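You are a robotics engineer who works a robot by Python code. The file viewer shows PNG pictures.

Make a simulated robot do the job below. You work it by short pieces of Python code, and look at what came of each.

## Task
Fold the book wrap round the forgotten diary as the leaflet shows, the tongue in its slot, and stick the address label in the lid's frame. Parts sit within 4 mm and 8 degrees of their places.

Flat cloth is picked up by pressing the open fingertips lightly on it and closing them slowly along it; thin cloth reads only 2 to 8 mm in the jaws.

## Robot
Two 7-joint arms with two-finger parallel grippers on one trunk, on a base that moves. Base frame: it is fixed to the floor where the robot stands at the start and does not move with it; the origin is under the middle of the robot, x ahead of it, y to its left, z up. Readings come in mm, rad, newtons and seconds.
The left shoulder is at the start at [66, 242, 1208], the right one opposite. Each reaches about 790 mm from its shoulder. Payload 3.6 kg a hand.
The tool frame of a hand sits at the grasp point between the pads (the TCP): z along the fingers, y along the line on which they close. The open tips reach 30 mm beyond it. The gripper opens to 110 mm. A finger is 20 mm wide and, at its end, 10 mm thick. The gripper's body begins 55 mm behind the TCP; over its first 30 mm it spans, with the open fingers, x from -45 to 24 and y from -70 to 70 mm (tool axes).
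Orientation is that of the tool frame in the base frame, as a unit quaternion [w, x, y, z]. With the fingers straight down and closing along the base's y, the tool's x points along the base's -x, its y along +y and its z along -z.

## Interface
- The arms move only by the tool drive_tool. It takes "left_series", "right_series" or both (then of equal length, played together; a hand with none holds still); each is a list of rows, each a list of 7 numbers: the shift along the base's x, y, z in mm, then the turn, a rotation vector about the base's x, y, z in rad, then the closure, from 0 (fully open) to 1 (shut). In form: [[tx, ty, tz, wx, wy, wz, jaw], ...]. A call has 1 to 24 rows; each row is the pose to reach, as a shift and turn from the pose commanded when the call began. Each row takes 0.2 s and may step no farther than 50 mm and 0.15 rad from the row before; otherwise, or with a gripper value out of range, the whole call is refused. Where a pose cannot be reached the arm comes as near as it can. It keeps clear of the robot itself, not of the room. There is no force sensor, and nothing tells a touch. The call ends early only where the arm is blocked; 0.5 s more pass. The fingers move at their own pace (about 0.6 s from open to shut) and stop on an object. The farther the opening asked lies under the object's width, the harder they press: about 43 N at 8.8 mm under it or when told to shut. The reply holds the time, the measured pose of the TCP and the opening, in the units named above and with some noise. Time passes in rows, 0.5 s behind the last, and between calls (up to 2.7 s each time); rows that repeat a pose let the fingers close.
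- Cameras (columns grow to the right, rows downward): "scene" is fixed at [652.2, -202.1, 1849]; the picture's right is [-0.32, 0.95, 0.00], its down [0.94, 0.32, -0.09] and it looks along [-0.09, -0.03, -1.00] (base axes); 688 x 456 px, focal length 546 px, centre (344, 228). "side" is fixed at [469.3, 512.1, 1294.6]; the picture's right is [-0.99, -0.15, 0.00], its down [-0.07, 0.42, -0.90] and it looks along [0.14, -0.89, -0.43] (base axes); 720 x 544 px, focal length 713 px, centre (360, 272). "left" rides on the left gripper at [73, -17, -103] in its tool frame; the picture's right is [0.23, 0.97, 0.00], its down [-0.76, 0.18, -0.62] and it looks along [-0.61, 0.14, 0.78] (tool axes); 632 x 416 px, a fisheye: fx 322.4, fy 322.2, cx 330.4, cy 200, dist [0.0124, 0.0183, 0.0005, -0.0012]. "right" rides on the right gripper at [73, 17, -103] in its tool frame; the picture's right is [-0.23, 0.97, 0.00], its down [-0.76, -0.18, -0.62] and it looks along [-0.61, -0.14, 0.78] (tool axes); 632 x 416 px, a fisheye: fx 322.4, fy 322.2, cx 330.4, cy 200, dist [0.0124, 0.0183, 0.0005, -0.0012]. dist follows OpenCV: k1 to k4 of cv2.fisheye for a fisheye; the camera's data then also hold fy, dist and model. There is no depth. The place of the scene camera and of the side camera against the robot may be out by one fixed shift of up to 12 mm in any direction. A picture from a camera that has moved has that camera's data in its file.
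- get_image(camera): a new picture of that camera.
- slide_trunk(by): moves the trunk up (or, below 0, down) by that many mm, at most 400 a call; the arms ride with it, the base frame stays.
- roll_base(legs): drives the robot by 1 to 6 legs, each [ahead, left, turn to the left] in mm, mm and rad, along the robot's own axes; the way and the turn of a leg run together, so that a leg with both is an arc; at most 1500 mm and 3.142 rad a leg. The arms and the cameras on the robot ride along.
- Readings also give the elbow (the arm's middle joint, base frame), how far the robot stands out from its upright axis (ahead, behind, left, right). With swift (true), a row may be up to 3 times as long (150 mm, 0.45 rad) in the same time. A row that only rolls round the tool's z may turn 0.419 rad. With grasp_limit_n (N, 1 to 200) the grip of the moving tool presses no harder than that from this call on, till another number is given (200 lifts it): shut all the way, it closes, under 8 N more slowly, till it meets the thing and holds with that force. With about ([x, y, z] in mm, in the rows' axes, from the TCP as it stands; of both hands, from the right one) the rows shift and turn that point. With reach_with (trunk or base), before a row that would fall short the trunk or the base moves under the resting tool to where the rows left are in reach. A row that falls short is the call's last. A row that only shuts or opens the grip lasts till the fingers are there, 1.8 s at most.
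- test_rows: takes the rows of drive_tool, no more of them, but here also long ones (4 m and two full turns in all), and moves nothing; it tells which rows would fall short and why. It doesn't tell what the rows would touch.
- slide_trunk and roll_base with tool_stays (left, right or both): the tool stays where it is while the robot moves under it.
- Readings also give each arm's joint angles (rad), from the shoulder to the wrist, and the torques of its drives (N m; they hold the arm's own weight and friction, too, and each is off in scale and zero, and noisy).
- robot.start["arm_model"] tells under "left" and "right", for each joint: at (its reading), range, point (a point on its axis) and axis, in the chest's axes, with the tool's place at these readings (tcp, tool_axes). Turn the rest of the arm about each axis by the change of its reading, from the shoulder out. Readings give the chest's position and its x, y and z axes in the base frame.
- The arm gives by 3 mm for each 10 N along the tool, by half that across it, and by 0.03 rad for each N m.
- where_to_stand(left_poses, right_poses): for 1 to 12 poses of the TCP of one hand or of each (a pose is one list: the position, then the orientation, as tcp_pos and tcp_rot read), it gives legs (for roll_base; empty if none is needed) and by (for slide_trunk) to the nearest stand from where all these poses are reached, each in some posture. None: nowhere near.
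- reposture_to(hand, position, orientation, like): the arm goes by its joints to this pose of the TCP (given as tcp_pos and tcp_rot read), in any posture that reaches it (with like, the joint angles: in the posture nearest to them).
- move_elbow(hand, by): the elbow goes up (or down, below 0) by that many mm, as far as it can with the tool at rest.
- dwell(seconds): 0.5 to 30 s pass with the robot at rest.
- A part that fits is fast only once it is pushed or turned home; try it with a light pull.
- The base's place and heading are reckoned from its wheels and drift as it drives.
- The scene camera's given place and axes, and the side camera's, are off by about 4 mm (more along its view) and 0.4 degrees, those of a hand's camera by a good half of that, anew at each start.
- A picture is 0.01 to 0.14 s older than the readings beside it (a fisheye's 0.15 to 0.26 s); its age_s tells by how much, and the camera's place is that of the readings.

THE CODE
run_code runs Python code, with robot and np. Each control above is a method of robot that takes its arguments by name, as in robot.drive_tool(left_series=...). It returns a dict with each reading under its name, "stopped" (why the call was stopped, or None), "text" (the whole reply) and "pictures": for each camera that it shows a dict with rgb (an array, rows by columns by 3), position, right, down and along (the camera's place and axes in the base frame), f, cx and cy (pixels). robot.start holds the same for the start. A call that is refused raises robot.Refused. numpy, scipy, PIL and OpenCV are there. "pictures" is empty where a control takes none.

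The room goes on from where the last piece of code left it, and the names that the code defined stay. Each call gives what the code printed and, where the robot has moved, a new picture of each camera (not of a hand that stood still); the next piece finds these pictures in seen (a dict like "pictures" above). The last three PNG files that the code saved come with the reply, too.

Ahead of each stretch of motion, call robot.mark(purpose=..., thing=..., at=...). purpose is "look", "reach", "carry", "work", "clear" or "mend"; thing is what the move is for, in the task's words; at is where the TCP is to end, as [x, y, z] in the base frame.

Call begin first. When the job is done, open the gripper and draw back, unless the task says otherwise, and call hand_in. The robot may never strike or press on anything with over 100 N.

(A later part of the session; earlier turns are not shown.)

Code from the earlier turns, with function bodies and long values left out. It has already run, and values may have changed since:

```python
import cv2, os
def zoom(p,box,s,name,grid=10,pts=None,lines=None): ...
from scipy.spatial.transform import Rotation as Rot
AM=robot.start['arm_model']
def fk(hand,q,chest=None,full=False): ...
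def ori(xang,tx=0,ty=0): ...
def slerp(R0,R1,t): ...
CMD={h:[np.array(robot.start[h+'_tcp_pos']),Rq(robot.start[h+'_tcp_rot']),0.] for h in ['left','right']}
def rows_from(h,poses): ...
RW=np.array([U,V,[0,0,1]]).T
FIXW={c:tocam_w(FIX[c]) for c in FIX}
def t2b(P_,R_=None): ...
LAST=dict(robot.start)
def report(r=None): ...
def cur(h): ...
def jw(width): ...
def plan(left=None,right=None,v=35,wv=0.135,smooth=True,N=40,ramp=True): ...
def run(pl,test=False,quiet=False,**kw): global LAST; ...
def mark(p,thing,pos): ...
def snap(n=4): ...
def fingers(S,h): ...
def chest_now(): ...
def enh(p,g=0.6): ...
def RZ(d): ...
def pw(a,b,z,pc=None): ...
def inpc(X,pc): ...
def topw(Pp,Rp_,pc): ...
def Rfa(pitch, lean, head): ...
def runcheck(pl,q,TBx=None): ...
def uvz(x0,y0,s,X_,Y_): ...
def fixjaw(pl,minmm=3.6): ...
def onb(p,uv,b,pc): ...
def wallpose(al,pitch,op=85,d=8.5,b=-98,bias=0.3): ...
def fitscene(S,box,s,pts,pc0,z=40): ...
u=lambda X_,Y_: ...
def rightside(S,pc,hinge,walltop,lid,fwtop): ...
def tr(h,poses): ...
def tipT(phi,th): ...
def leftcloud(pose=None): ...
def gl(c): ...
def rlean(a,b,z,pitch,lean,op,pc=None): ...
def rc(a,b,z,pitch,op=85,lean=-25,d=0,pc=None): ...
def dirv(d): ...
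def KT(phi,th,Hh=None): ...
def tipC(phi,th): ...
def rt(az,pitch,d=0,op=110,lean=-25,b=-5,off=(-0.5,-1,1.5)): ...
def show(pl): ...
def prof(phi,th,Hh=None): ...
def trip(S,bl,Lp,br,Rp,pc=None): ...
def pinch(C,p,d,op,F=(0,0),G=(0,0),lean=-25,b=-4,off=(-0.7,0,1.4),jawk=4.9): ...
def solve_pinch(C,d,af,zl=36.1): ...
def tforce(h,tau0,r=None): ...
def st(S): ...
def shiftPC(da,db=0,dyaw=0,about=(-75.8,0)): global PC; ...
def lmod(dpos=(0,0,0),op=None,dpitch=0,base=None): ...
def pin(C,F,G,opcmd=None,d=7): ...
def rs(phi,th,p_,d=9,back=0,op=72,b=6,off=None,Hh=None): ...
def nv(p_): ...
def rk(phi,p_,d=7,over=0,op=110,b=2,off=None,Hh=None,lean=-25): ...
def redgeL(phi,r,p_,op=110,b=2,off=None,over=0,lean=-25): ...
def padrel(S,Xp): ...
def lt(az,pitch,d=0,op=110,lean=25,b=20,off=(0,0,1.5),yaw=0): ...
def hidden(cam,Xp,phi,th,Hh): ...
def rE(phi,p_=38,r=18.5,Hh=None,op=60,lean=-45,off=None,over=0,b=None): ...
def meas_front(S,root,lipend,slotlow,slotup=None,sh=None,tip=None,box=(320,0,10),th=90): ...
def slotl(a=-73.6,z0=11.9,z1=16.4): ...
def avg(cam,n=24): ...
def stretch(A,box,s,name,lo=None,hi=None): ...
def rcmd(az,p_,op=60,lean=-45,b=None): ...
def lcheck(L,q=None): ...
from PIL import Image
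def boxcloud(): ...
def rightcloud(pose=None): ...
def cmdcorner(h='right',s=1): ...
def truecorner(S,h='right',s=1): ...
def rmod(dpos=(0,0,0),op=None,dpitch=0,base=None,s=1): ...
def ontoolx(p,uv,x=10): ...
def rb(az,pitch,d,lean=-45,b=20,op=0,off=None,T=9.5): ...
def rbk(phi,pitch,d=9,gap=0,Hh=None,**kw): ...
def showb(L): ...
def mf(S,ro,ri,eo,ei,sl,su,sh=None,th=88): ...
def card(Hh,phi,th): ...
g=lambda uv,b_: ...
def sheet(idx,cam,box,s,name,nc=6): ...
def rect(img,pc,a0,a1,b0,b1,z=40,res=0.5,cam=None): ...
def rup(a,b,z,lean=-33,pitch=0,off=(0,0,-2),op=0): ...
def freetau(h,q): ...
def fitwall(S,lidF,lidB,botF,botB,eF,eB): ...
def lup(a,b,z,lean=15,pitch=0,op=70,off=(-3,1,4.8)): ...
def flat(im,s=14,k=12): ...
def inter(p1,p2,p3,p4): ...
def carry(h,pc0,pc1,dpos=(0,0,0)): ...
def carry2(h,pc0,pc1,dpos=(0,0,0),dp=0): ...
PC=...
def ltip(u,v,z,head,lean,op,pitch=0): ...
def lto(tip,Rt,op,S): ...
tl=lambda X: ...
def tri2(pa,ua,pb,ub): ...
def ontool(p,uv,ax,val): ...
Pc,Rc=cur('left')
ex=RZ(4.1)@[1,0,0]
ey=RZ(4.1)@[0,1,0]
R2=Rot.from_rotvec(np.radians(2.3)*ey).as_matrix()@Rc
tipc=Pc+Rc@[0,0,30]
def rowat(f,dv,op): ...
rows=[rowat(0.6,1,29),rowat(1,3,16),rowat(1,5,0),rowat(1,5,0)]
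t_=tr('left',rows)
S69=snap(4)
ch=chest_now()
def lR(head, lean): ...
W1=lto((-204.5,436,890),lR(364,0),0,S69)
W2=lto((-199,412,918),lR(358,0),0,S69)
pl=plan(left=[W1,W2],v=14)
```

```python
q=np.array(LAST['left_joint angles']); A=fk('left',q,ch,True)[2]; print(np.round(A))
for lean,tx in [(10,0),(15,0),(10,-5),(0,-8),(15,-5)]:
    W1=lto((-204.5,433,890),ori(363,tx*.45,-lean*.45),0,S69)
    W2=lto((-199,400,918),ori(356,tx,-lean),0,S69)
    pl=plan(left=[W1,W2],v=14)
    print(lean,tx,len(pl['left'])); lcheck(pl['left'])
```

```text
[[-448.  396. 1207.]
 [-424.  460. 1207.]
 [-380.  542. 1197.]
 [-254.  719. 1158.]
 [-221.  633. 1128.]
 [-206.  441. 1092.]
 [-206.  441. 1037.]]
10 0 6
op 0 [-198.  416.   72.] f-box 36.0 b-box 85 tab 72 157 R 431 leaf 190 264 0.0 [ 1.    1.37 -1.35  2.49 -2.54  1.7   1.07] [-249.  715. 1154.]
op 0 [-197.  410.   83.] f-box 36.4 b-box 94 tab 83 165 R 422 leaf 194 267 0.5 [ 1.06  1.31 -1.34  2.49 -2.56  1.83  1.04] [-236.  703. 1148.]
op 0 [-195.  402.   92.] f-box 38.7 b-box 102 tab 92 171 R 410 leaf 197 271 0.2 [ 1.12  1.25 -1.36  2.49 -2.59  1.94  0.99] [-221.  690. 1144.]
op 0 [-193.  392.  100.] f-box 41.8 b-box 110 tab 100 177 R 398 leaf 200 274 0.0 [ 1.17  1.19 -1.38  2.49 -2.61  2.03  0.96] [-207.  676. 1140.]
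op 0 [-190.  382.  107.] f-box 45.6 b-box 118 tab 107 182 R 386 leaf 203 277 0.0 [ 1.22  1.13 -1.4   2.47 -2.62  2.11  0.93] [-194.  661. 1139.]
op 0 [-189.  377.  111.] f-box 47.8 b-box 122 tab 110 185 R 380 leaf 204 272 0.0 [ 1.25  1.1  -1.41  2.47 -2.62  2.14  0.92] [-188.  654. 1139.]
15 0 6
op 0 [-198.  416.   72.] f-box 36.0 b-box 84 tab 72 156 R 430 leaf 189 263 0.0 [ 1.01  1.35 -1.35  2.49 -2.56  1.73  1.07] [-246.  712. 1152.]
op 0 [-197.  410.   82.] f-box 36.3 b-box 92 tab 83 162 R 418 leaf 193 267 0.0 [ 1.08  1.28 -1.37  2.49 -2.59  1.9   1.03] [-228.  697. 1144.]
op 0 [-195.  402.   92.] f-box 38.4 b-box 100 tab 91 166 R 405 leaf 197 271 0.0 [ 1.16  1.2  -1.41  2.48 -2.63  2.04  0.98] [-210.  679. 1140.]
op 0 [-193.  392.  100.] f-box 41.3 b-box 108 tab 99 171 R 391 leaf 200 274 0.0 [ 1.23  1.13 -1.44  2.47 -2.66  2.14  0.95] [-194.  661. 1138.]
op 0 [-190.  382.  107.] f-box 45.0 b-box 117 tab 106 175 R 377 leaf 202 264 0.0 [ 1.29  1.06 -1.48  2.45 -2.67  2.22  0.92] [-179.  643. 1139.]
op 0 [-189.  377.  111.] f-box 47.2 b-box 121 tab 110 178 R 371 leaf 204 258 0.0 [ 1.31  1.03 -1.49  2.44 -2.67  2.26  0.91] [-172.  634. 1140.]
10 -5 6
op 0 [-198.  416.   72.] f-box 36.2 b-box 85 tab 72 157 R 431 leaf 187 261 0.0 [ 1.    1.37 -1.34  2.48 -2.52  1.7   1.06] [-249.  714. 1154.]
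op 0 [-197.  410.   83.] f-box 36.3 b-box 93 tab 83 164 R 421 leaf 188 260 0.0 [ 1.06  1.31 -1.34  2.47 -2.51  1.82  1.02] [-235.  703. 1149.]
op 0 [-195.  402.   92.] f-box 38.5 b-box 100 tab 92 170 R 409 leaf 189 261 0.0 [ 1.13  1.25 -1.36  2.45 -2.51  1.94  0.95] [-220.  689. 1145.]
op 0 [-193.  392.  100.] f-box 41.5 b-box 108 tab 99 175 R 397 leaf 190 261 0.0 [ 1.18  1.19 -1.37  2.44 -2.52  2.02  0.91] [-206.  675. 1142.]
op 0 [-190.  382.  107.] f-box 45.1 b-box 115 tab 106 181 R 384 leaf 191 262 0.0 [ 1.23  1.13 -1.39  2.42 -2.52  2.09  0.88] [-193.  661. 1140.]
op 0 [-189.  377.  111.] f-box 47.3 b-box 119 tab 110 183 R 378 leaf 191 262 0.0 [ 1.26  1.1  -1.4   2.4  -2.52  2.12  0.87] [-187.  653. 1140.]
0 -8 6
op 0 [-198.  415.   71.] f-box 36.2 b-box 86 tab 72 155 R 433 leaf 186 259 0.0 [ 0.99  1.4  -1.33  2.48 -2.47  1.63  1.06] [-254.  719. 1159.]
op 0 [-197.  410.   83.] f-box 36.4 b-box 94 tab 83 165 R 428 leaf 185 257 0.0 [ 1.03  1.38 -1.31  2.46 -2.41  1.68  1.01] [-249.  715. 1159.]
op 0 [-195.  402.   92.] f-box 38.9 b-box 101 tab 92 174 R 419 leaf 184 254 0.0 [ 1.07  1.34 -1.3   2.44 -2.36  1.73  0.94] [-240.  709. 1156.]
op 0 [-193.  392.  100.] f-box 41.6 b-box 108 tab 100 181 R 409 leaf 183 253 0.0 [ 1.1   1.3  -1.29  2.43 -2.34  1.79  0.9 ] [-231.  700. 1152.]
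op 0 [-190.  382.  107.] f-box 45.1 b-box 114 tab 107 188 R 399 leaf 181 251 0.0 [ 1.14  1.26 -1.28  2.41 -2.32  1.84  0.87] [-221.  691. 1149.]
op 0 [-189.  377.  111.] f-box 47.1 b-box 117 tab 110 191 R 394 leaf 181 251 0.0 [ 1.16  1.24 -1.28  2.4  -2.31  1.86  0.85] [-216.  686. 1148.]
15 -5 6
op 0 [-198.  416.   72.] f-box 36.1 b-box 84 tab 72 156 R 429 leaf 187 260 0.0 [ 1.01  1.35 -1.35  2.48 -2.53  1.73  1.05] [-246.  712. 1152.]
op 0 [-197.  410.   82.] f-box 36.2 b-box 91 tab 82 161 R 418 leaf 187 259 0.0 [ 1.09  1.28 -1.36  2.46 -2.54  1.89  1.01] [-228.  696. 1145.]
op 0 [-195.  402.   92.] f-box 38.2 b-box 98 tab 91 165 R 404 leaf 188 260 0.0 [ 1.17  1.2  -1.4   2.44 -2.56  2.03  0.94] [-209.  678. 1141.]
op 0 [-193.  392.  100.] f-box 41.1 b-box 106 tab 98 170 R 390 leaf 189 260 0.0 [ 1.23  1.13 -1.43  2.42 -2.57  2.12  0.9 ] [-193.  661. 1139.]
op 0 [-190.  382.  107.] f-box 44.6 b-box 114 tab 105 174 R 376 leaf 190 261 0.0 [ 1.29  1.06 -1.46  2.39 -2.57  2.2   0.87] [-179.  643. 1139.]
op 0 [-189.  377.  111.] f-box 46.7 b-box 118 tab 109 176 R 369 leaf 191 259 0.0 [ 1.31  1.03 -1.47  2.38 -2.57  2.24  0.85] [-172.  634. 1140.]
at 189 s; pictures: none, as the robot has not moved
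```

```python
W1=lto((-204.5,433,890),ori(363,-2,-5.5),0,S69)
W2=lto((-199,400,918),ori(356,-3,-12),0,S69)
pl=plan(left=[W1,W2],v=14)
if run(pl,test=True):
    mark('carry','address label',W2[0])
    run(pl)
    S70=snap(4)
    zoom(S70['side'],(280,340,460,544),5,'a.png')
    zoom(S70['left'],(220,0,440,200),5,'b.png')
```

```text
test 6 rows: every row is in reach
NOTE ["left joints allow a turn about the tool's z of: [4.363, -2.269]"]
t 190.2 stopped None base [139.0, -77.9, -0.65] chest [176.6, -104.1, 1209.6] out [665.0, 305.0, 564.0, 388.0]
left tcp [-197.81  393.22  948.3 ] meas-cmd [-1.5   1.4   4.96] rot(mrad) [ 26.31   7.98 -11.7 ] w 0.2 elbow [-182.  645. 1139.]
    q [1.276, 1.063, -1.419, 2.423, -2.601, 2.236, 0.843] tau [9.08, 1.82, 6.04, 2.73, 0.2, 0.11, 0.03]
right tcp [ -57.11 -101.08  854.2 ] meas-cmd [-0.95  1.97 -0.74] rot(mrad) [ 0.65  2.74 -3.28] w 0.1 elbow [-348. -167. 1129.]
    q [1.45, 0.34, -1.696, 0.965, 1.923, -1.351, -0.846] tau [24.68, -0.61, 8.46, 0.5, 0.47, 0.34, 0.06]
at 190 s; pictures: scene, left, side, a.png, b.png
```

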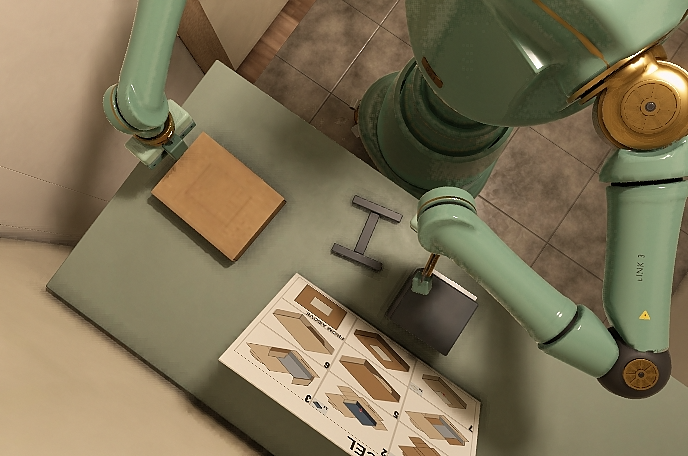

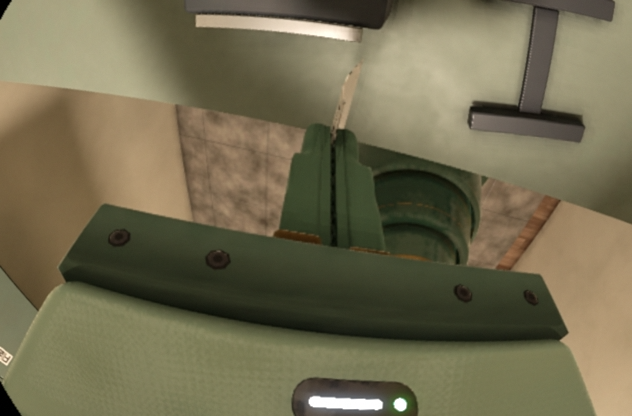

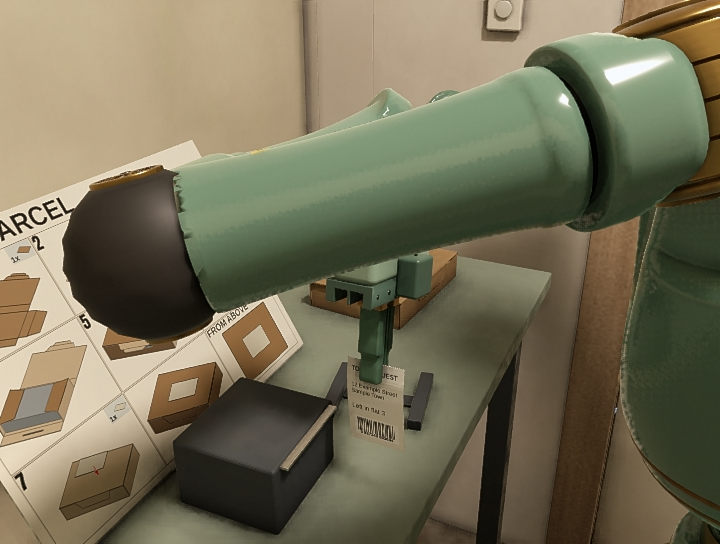

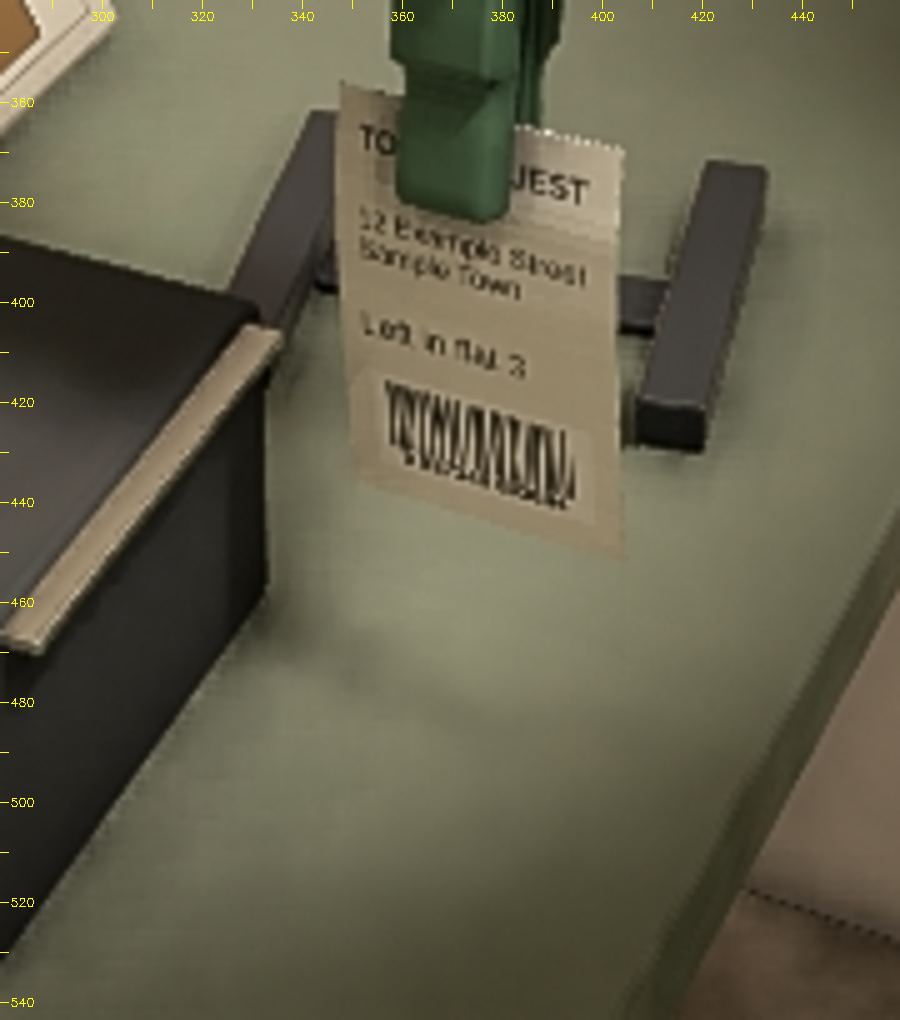

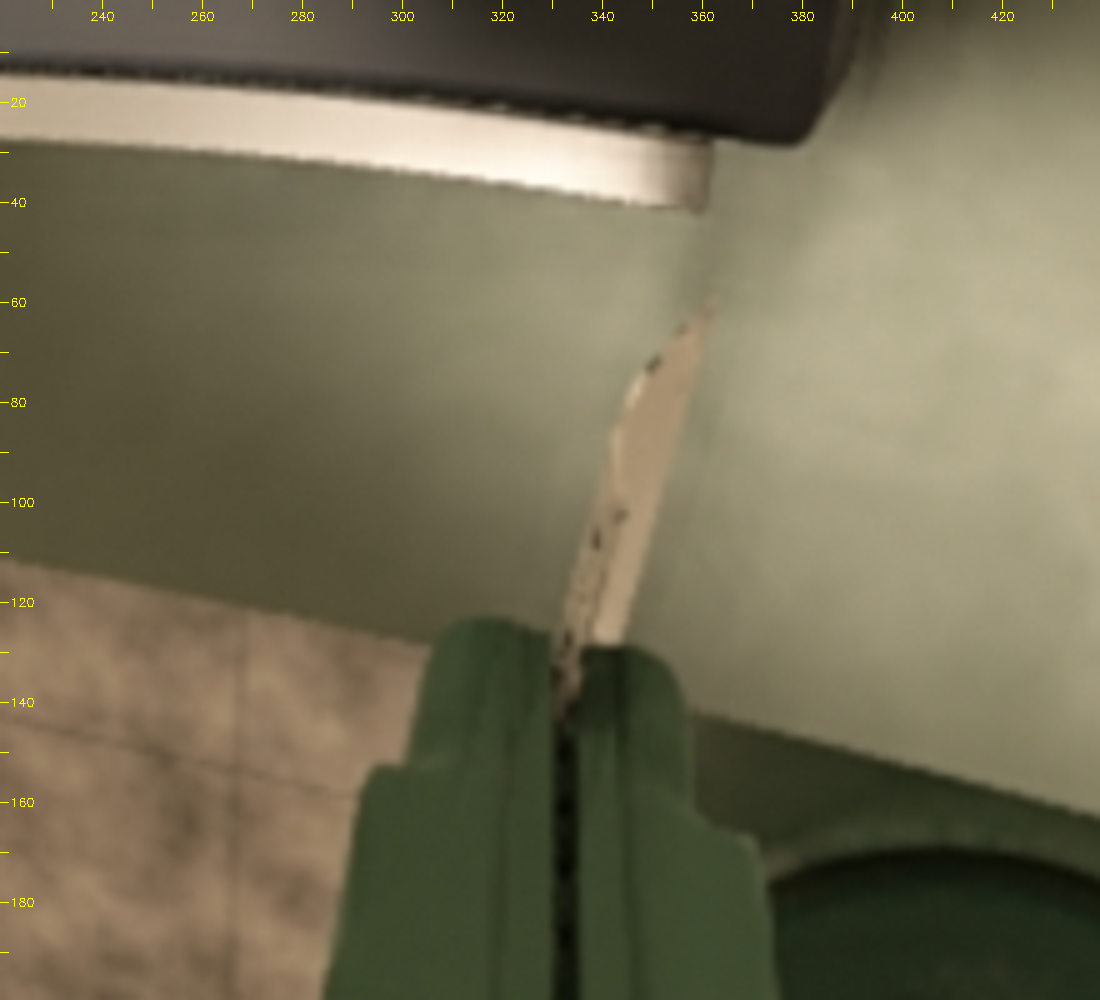

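```python
Ad=avg('side',16); ps=dict(S70['side']); ps['rgb']=Ad.astype('uint8'); ps['hp']=S70['left']['hp']
zoom(ps,(335,335,415,460),9,'a.png',lines=fingers(S70,'left'))
zoom(ps,(335,335,415,460),9,'b.png')
for nm,uv in dict(tl=(342,82),tr=(625,150),bl=(357,478),br=(626,557)).items():
    print(nm,ontool(ps,uvz(280,340,5,*uv),1,0 if nm[0]=='t' else 12))
zoom(ps,(200,290,310,390),9,'c.png')
```

```text
tl [32.6  0.  11.9]
tr [-27.    0.   11.6]
bl [30.9 12.  97.9]
br [-28.1  12.   97.3]
at 190 s; pictures: a.png, b.png, c.png
```

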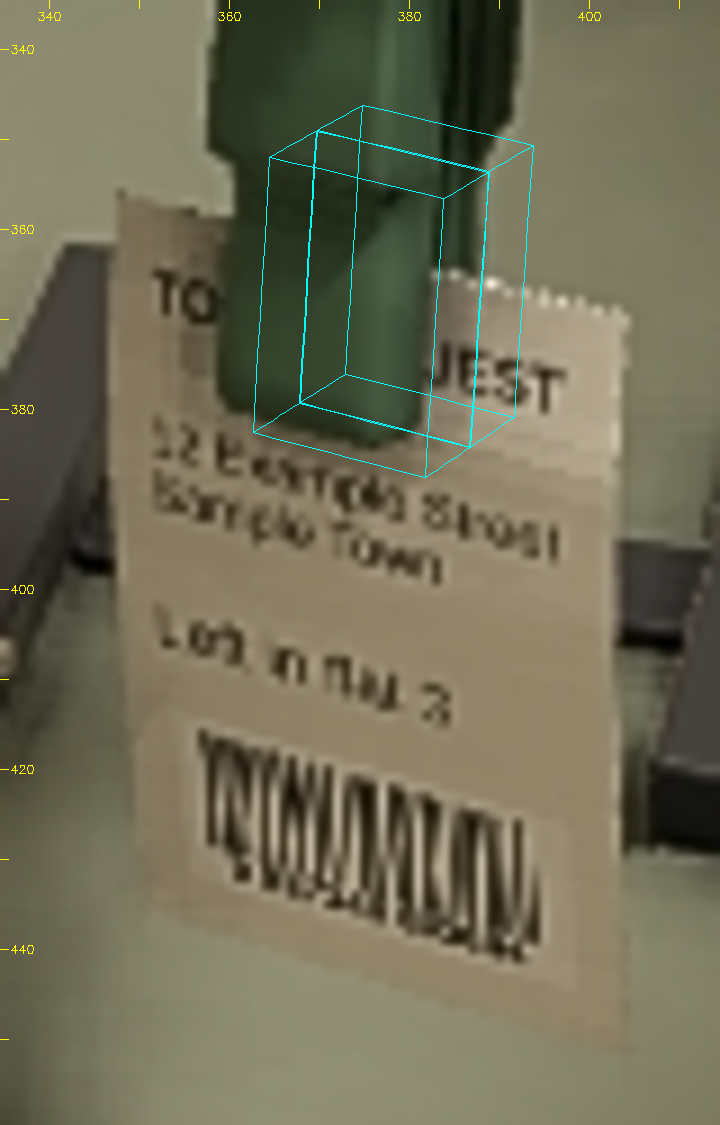

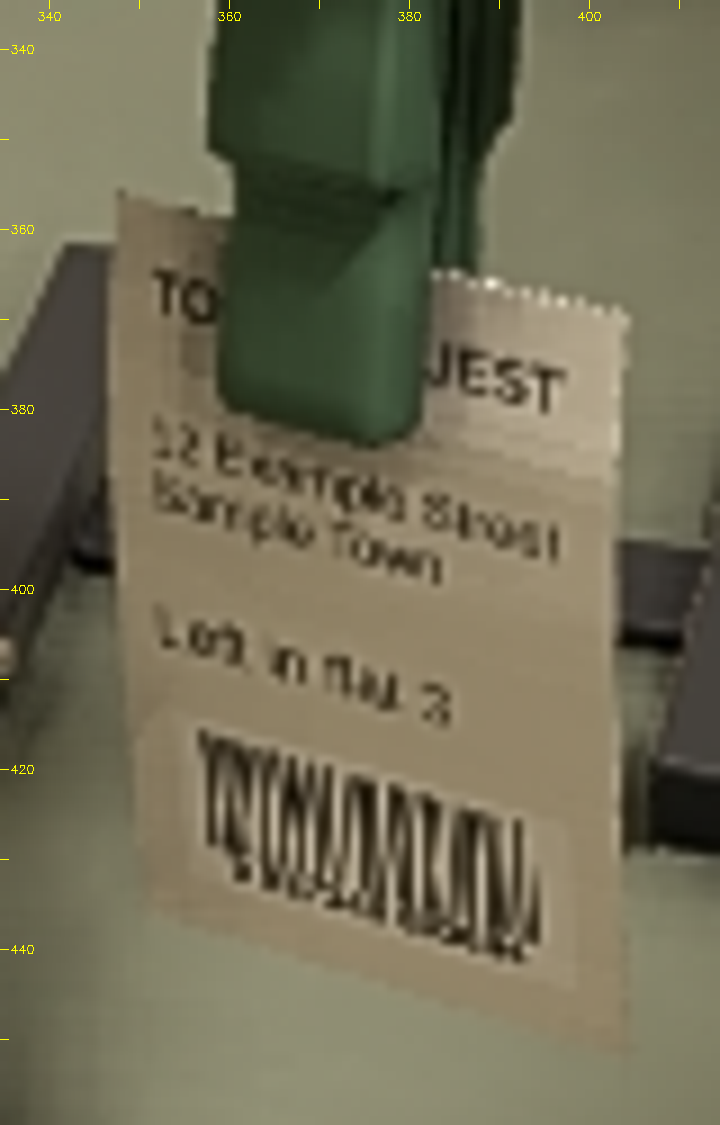

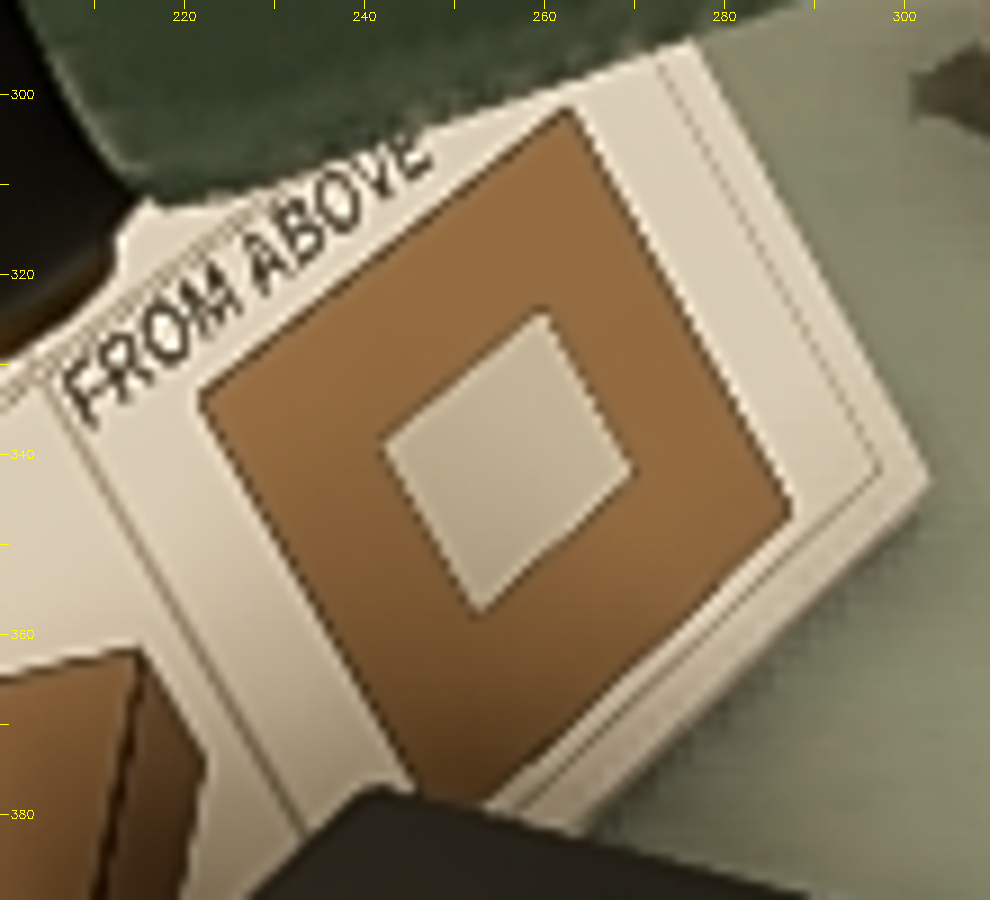

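```python
As70=avg('scene',60)
PS=dict(c=np.array([-35.,8]),yaw=-4.)
Rr=rect(As70,PS,-95,95,-120,120,z=40,res=0.25)
def showrect(Rr,name,a0,b0,res,lo=None,hi=None,gray=False):
    im=Rr[::-1,::-1]
    if gray:
        g=im.mean(2); im=np.repeat(g[...,None],3,2)
    if lo is not None: im=(im-lo)/(hi-lo)*255
    im=np.ascontiguousarray(np.clip(im,0,255).astype('uint8')); H_,W_=im.shape[:2]
    for a in range(int(np.ceil(a0/10))*10,int(a0+H_*res),10):
        y=int(round(H_-1-(a-a0)/res)); cv2.line(im,(0,y),(8,y),(0,255,255),1)
        if a%20==0: cv2.putText(im,str(a),(10,y+4),0,.4,(0,255,255),1)
    for b in range(int(np.ceil(b0/10))*10,int(b0+W_*res),10):
        x=int(round(W_-1-(b-b0)/res)); cv2.line(im,(x,0),(x,8),(0,255,255),1)
        if b%20==0: cv2.putText(im,str(b),(x-10,20),0,.4,(0,255,255),1)
    Image.fromarray(im).save(name)
showrect(Rr,'a.png',-95,-120,.25)
from scipy.ndimage import gaussian_filter
g=Rr.mean(2); hp_=g-gaussian_filter(g,24)
showrect(np.repeat(hp_[...,None],3,2),'b.png',-95,-120,.25,-7,7)
for uv in [(362,58)]:
    print(ontool(S70['left'],uv,0,30))
```

```text
[30.  13.3 90.7]
at 190 s; pictures: a.png, b.png
```

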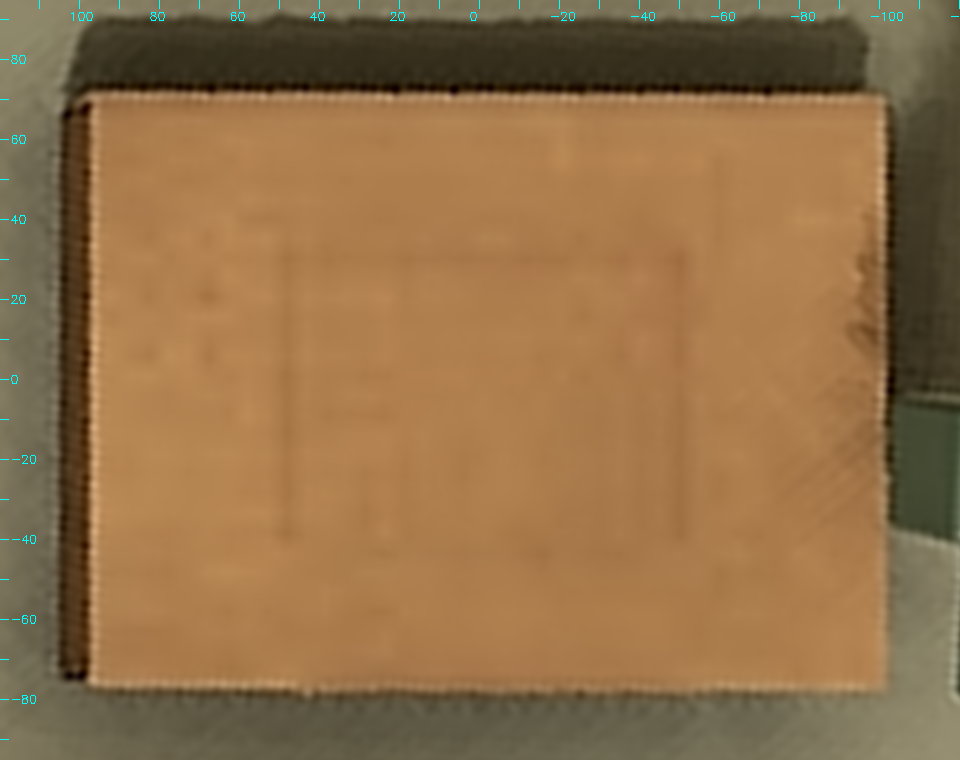

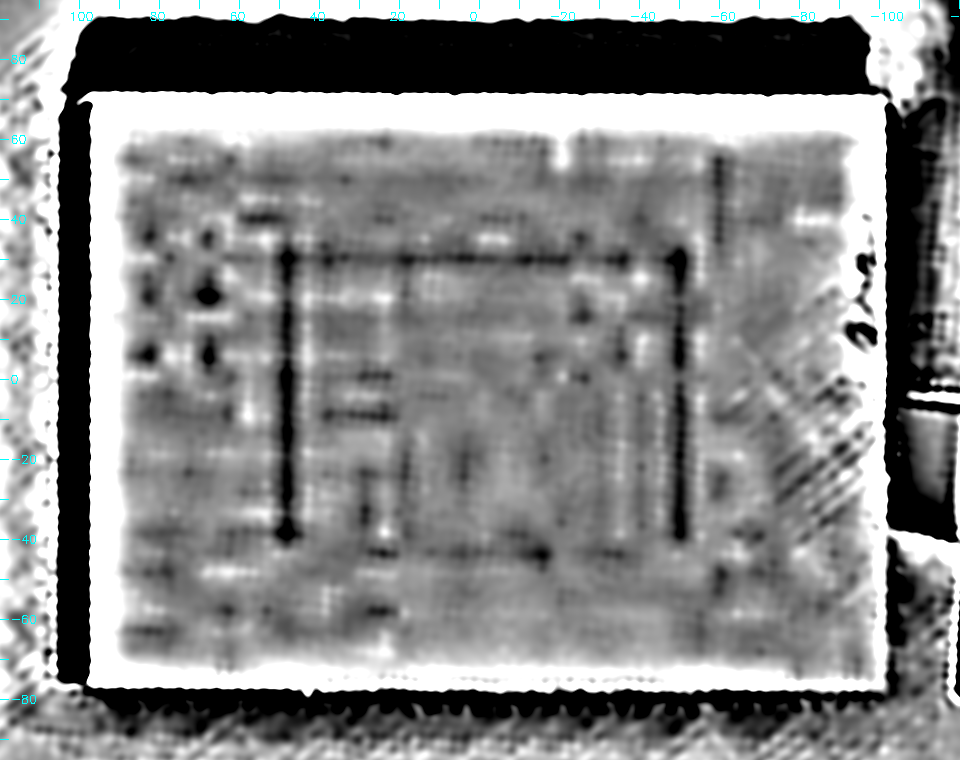

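```python
PL=dict(c=np.array([-37.5,8.0]),yaw=-4.07)   # lid in the left hand's frame, to be refitted
W3=lto((-180,335,932),ori(318,-2,-12),0,S70)
W4=lto((-125,205,948),ori(245,0,-18),0,S70)
W5=lto((-62,60,945),ori(192,0,-36),0,S70)
W6=lto(pw(-1.2,-30,37+86,PL),ori(176,0,-45),0,S70)
pl=plan(left=[W3,W4,W5,W6],v=30,wv=0.13)
print(len(pl['left'])); run(pl,test=True)
lcheck(pl['left'][::2]+[pl['left'][-1]])
print(FIXW['scene']['position'],FIXW['side']['position'])
Image.fromarray(S70['right']['rgb']).resize((1264,832),Image.BICUBIC).save('a.png')
```

```text
27
test 27 rows: left hand would fall short: row 24 (row 24: the arm would meet the other arm; short by 8.0 mm and 3.752 rad; another posture of the arm reaches the last pose; with reach_with the robot looks for a place from which the rows are in reach)
op 0 [-188.  374.  112.] f-box 48.2 b-box 122 tab 111 183 R 371 leaf 198 263 0.0 [ 1.27  1.05 -1.42  2.42 -2.61  2.2   0.82] [-179.  642. 1137.]
op 0 [-181.  353.  117.] f-box 50.6 b-box 132 tab 116 188 R 354 leaf 200 251 0.0 [ 1.35  0.98 -1.49  2.42 -2.63  2.21  0.64] [-163.  620. 1142.]
op 0 [-170.  326.  122.] f-box 63.4 b-box 142 tab 121 193 R 336 leaf 205 240 0.0 [ 1.43  0.88 -1.55  2.39 -2.64  2.19  0.47] [-146.  593. 1149.]
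op 0 [-159.  302.  126.] f-box 76.4 b-box 148 tab 125 196 R 306 leaf 210 235 0.0 [ 1.49  0.81 -1.6   2.37 -2.65  2.14  0.29] [-136.  572. 1157.]
op 0 [-148.  280.  130.] f-box 95.1 b-box 153 tab 129 197 R 280 leaf 205 234 0.0 [ 1.54  0.76 -1.64  2.35 -2.66  2.08  0.12] [-129.  557. 1166.]
op 0 [-135.  254.  134.] f-box 120.4 b-box 161 tab 133 198 R 259 leaf 202 233 0.0 [ 1.57  0.72 -1.66  2.31 -2.65  2.   -0.07] [-124.  542. 1173.]
op 0 [-121.  227.  138.] f-box 145.5 b-box 167 tab 136 199 R 236 leaf 196 233 0.0 [ 1.6   0.68 -1.68  2.26 -2.63  1.89 -0.26] [-120.  529. 1179.]
op 0 [-107.  199.  140.] f-box 138.7 b-box 164 tab 138 198 R 218 leaf 181 232 0.0 [ 1.62  0.64 -1.69  2.2  -2.59  1.77 -0.47] [-117.  519. 1183.]
op 0 [-90. 167. 140.] f-box 119.5 b-box 165 tab 138 193 R 205 leaf 168 230 0.0 [ 1.61  0.62 -1.68  2.13 -2.57  1.62 -0.66] [-116.  511. 1180.]
op 0 [-68. 127. 140.] f-box 102.4 b-box 178 tab 136 183 R 182 leaf 161 226 0.0 [ 1.58  0.59 -1.66  2.02 -2.53  1.42 -0.87] [-116.  503. 1172.]
op 0 [-47.  89. 139.] f-box 96.7 b-box 158 tab 135 174 R 150 leaf 154 213 0.0 [ 1.55  0.55 -1.64  1.88 -2.43  1.2  -1.11] [-115.  491. 1163.]
op 0 [-31.  55. 138.] f-box 94.9 b-box 136 tab 133 165 R 119 leaf 122 182 0.0 [ 1.51  0.51 -1.62  1.73 -2.26  1.01 -1.43] [-116.  478. 1153.]
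op 0 [-12.   7. 131.] f-box 87.7 b-box 112 tab 126 149 R 72 leaf 110 146 0.0 [ 1.44  0.39 -1.55  1.48 -2.02  0.88 -1.82] [-120.  442. 1132.]
op 0 [ -1. -32. 118.] f-box 74.2 b-box 89 tab 112 127 R 34 leaf 110 117 0.0 [ 1.35  0.25 -1.44  1.2  -1.78  0.85 -2.29] [-133.  404. 1105.]
op 0 [ -1. -32. 118.] f-box 74.2 b-box 89 tab 112 127 R 34 leaf 110 117 0.0 [ 1.35  0.25 -1.44  1.2  -1.78  0.85 -2.29] [-133.  404. 1105.]
[ -47.38  284.63 1842.32] [-425.48  911.45 1294.69]
at 190 s; pictures: scene, side, a.png
```

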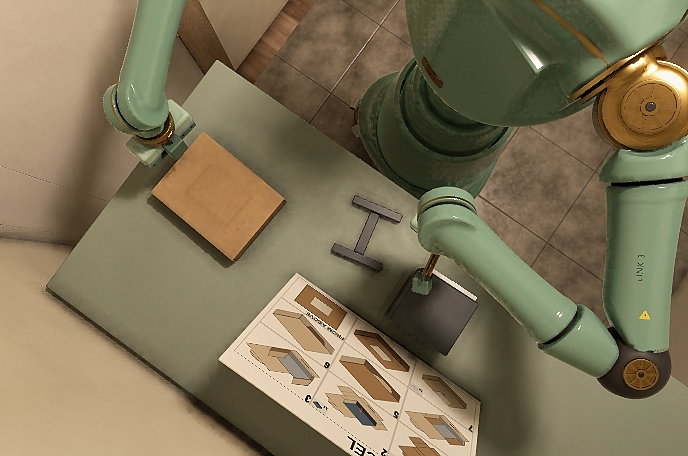

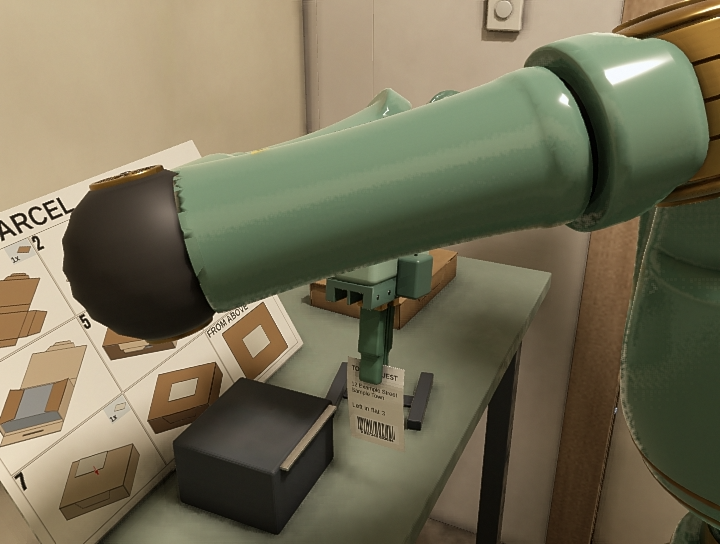

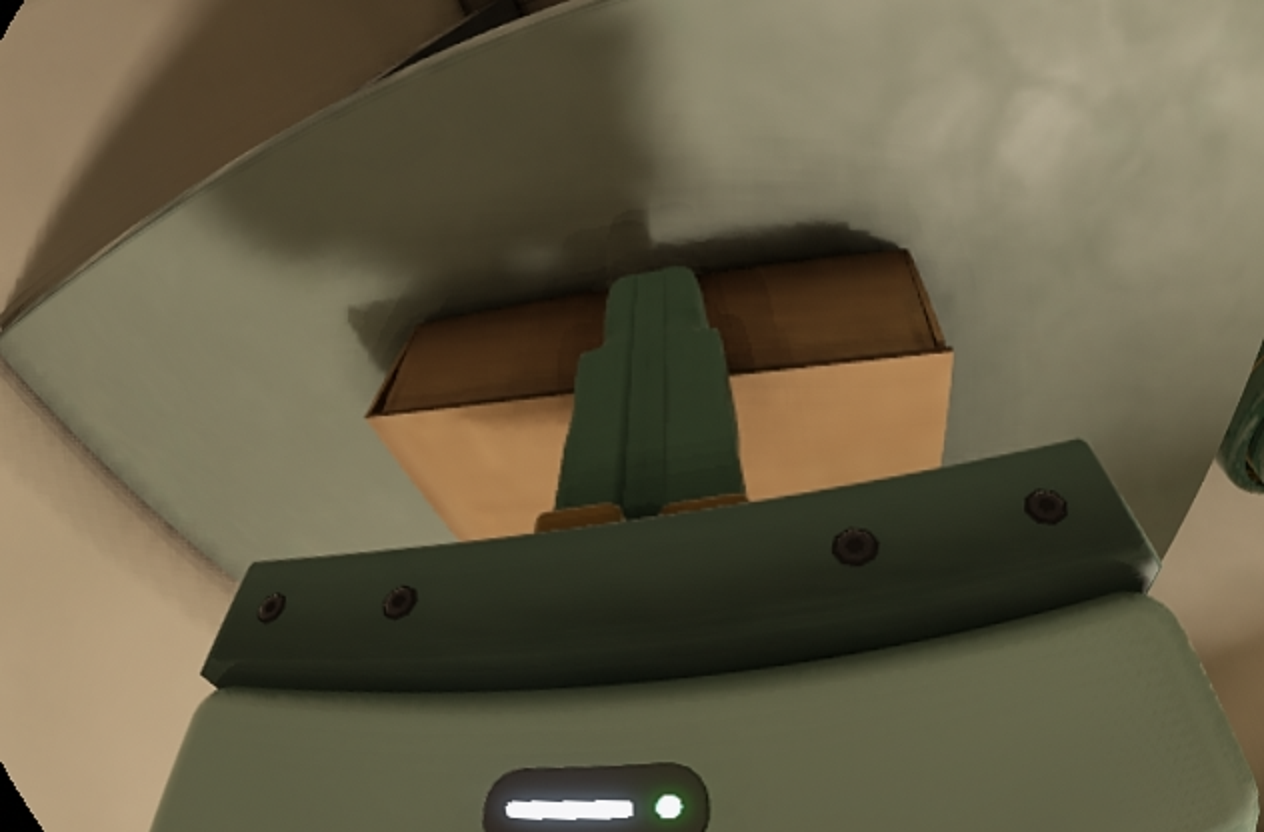

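```python
def rlow(a,b,z,lean=-20,pitch=0,off=(0,-1,-2),op=0,pc=None):
    """right hand shut; (a,b,z) is the lowest tip edge (tool x=+10 for lean<0)"""
    R_=Rfa(pitch,lean,270); return (*topw(np.array([a,b,z])-np.array(off)-R_@[10,0,30],R_,pc or PC),jw(op))
Pr,Rr_=cur('right'); print(inpc(Pr+Rr_@[-10,0,30],PC))
R1=rup(-12,-105,26,-7,5); R2=rup(-9,-108,42,-13,3); R3=rup(-5,-107,58,-19,1); R4=rup(-3,-100,68,-22,0)
pl=plan(left=[W3,W4,W5,W6],right=[R1,R2,R3,R4],v=30,wv=0.13)
print(len(pl['left'])); run(pl,test=True)
q=runcheck({'right':pl['right'][::3]+[pl['right'][-1]]},np.array(LAST['right_joint angles']))
# later poses
WE=lto(pw(-1.2,25,37+9,PL),ori(176,0,-45),0,S70); WT=lto(pw(-1.2,-35,37+68,PL),ori(176,0,-45),0,S70)
for b,lean in [(-36,-22),(-18,-22),(-36,-10),(-18,-10)]:
    LL=[W3,W4,W5,W6,WT,WE,WE]; RR=[R1,R2,R3,R4,R4,R4,rlow(-3,b,37,lean)]
    r=robot.test_rows(left_series=rows_from('left',[(*t2b(p[0],p[1]),p[2]) for p in LL]),right_series=rows_from('right',[(*t2b(p[0],p[1]),p[2]) for p in RR])); print(b,lean,r['text'])
```

```text
[[-10.31 -99.68  23.08]]
27
test 27 rows: left hand would fall short: row 24 (row 24: joint 2 at its end (1 is at the shoulder); short by 9.0 mm and 3.613 rad; another posture of the arm reaches the last pose; with reach_with the robot looks for a place from which the rows are in reach)
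op 0 [ -11. -110.   22.] f-box 0.5 b-box 64 table 21 98 L 112 0.0 [ 1.45  0.35 -1.69  0.97  1.93 -1.35 -0.85] [-349. -169. 1130.] [ -77. -119. 1043.]
op 0 [ -12. -113.   25.] f-box 2.3 b-box 68 table 24 101 L 117 0.0 [ 1.45  0.35 -1.68  0.95  1.96 -1.37 -0.88] [-350. -171. 1130.] [ -77. -127. 1045.]
op 0 [ -12. -115.   28.] f-box 4.5 b-box 73 table 27 104 L 121 0.0 [ 1.45  0.35 -1.66  0.93  1.99 -1.39 -0.91] [-350. -171. 1130.] [ -75. -134. 1048.]
op 0 [ -11. -116.   32.] f-box 5.6 b-box 78 table 31 108 L 125 0.0 [ 1.45  0.35 -1.64  0.9   2.03 -1.41 -0.95] [-350. -171. 1130.] [ -73. -143. 1051.]
op 0 [ -10. -117.   37.] f-box 6.8 b-box 84 table 36 112 L 128 0.0 [ 1.45  0.35 -1.62  0.86  2.08 -1.44 -0.98] [-349. -169. 1130.] [ -70. -150. 1055.]
op 0 [  -9. -118.   42.] f-box 9.8 b-box 90 table 40 117 L 130 0.0 [ 1.45  0.34 -1.6   0.82  2.12 -1.47 -1.01] [-347. -167. 1131.] [ -67. -158. 1059.]
op 0 [  -7. -118.   48.] f-box 15.2 b-box 98 table 46 122 L 133 0.0 [ 1.44  0.32 -1.57  0.76  2.17 -1.51 -1.05] [-344. -163. 1131.] [ -63. -167. 1063.]
op 0 [  -6. -117.   54.] f-box 21.0 b-box 105 table 52 127 L 136 0.0 [ 1.44  0.3  -1.54  0.69  2.23 -1.56 -1.08] [-340. -157. 1131.] [ -59. -175. 1067.]
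op 0 [  -4. -114.   61.] f-box 27.6 b-box 112 table 59 133 L 137 0.0 [ 1.45  0.27 -1.51  0.61  2.28 -1.61 -1.11] [-335. -150. 1132.] [ -54. -182. 1071.]
op 0 [  -3. -109.   66.] f-box 30.2 b-box 115 table 64 137 L 134 0.0 [ 1.45  0.25 -1.5   0.58  2.31 -1.65 -1.12] [-332. -145. 1133.] [ -51. -183. 1073.]
-36 -22 left hand would fall short: row 4, 5, 6, 7 (row 4: joint 2 at its end (1 is at the shoulder); short by 49.0 mm and 3.299 rad; another posture of the arm reaches the last pose; with reach_with the robot looks for a place from which the rows are in reach)
-18 -22 left hand would fall short: row 4, 5, 6, 7 (row 4: joint 2 at its end (1 is at the shoulder); short by 49.0 mm and 3.299 rad; another posture of the arm reaches the last pose; with reach_with the robot looks for a place from which the rows are in reach)
-36 -10 left hand would fall short: row 4, 5, 6, 7 (row 4: joint 2 at its end (1 is at the shoulder); short by 49.0 mm and 3.299 rad; another posture of the arm reaches the last pose; with reach_with the robot looks for a place from which the rows are in reach)
right hand would fall short: row 7 (row 7: the arm would meet the other arm; short by 12.0 mm and 0.035 rad; another posture of the arm reaches the last pose; with reach_with the robot looks for a place from which the rows are in reach)
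-18 -10 left hand would fall short: row 4, 5, 6, 7 (row 4: joint 2 at its end (1 is at the shoulder); short by 49.0 mm and 3.299 rad; another posture of the arm reaches the last pose; with reach_with the robot looks for a place from which the rows are in reach)
right hand would fall short: row 7 (row 7: the arm would meet the other arm; short by 23.0 mm and 0.035 rad; another posture of the arm reaches the last pose; with reach_with the robot looks for a place from which the rows are in reach)
at 190 s; pictures: scene, side
```

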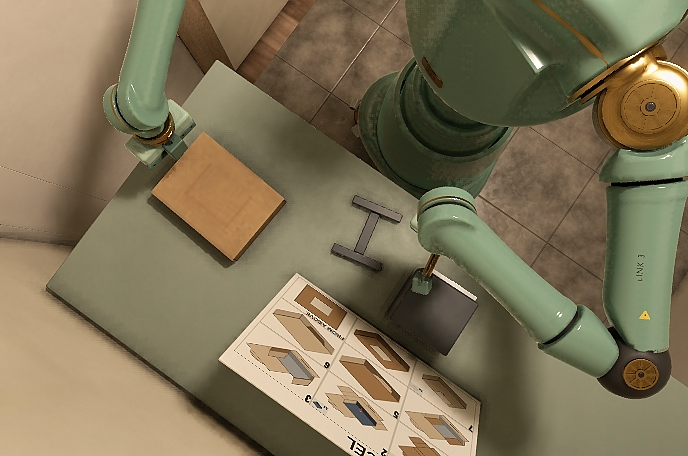

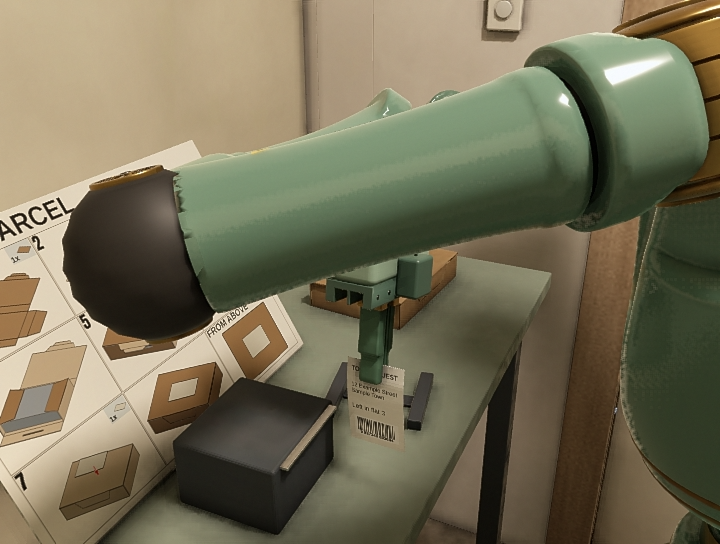

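```python
def rows_c(h,L):
    rows=np.array(rows_from(h,[(*t2b(p[0],p[1]),p[2]) for p in L]),float); prev=np.zeros(3)
    for r in rows:
        w=r[3:6]; n=np.linalg.norm(w)
        if n>1e-6:
            alt=w*(n-2*np.pi)/n
            if np.linalg.norm(alt-prev)<np.linalg.norm(w-prev): r[3:6]=alt
        prev=r[3:6].copy()
    return rows.tolist()
def test2(LL=None,RR=None):
    kw={}
    if LL: kw['left_series']=rows_c('left',LL)
    if RR: kw['right_series']=rows_c('right',RR)
    return robot.test_rows(**kw)['text']
pl0=plan(left=[W3,W4,W5,W6],v=30,wv=0.13); Ls=pl0['left'][1::2]+[W6]
print('left only',test2(Ls+[WT,WE]))
print('both',test2(pl['left'][1::2]+[W6,WT,WE],pl['right'][1::2]+[R4]*3))
for b,lean in [(-36,-22),(-18,-22),(0,-22),(-36,-15),(-18,-30)]:
    print(b,lean,test2(pl['left'][1::2]+[W6,WT,WE,WE],pl['right'][1::2]+[R4]*3+[rlow(-3,b,37,lean)]))
```

```text
left only every row is in reach
both every row is in reach
-36 -22 every row is in reach
-18 -22 every row is in reach
0 -22 every row is in reach
-36 -15 every row is in reach
-18 -30 every row is in reach
at 190 s; pictures: scene, side
```

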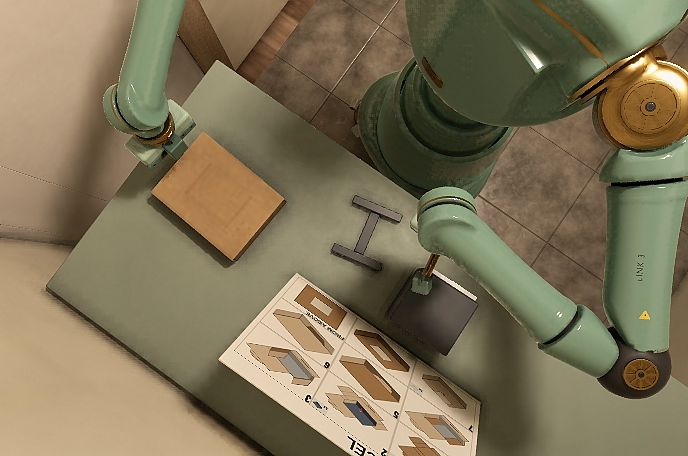

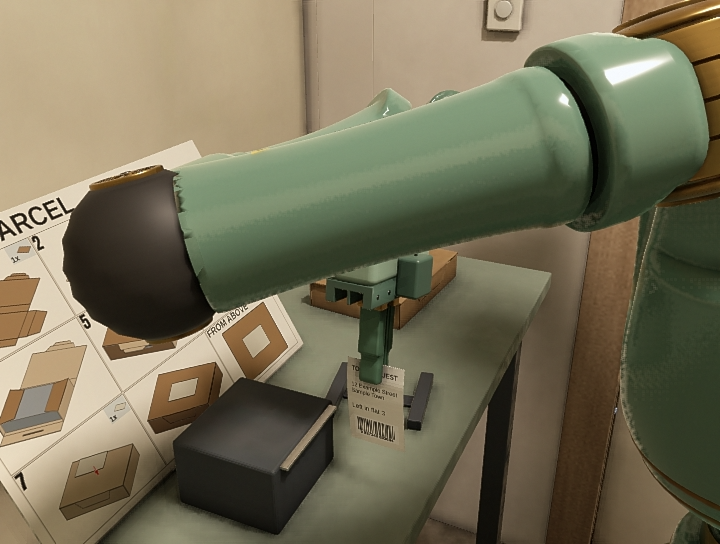

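```python
W6=lto(pw(-1.2,-27,37+88,PL),ori(176,0,-45),0,S70)
pl=plan(left=[W3,W4,W5,W6],v=32,wv=0.13)
print(len(pl['left']),test2(pl['left'][1::2]+[W6]))
mark('carry','address label',W6[0])
run(pl)
S71=snap(6)
zoom(S71['scene'],(130,110,330,290),5,'a.png')
Image.fromarray(S71['left']['rgb']).resize((1264,832),Image.BICUBIC).save('b.png')
zoom(S71['side'],(280,160,480,340),5,'c.png')
```

```text
27 every row is in reach
NOTE ["left joints allow a turn about the tool's z of: [3.316, -3.491]"]
NOTE ["left joints allow a turn about the tool's z of: [0.698, -5.76]"]
t 196.5 stopped None base [139.0, -77.9, -0.65] chest [176.7, -104.3, 1209.1] out [665.0, 305.0, 371.0, 389.0]
left tcp [-38.02   3.9  948.1 ] meas-cmd [-0.77  3.47  4.25] rot(mrad) [-24.15 -12.64  -7.02] w 0.2 elbow [-125.  415. 1123.]
    q [1.412, 0.295, -1.545, 1.253, -1.662, 0.754, -2.272] tau [16.64, -0.66, 7.43, 1.92, 0.23, -0.52, -0.01]
right tcp [ -57.01 -101.05  854.2 ] meas-cmd [-0.85  2.   -0.74] rot(mrad) [ 2.21  1.49 -3.24] w 0.1 elbow [-348. -167. 1129.]
    q [1.452, 0.34, -1.696, 0.969, 1.925, -1.351, -0.846] tau [24.26, -0.7, 8.45, 0.34, 0.33, 0.21, 0.02]
at 196 s; pictures: scene, left, side, a.png, b.png, c.png
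```

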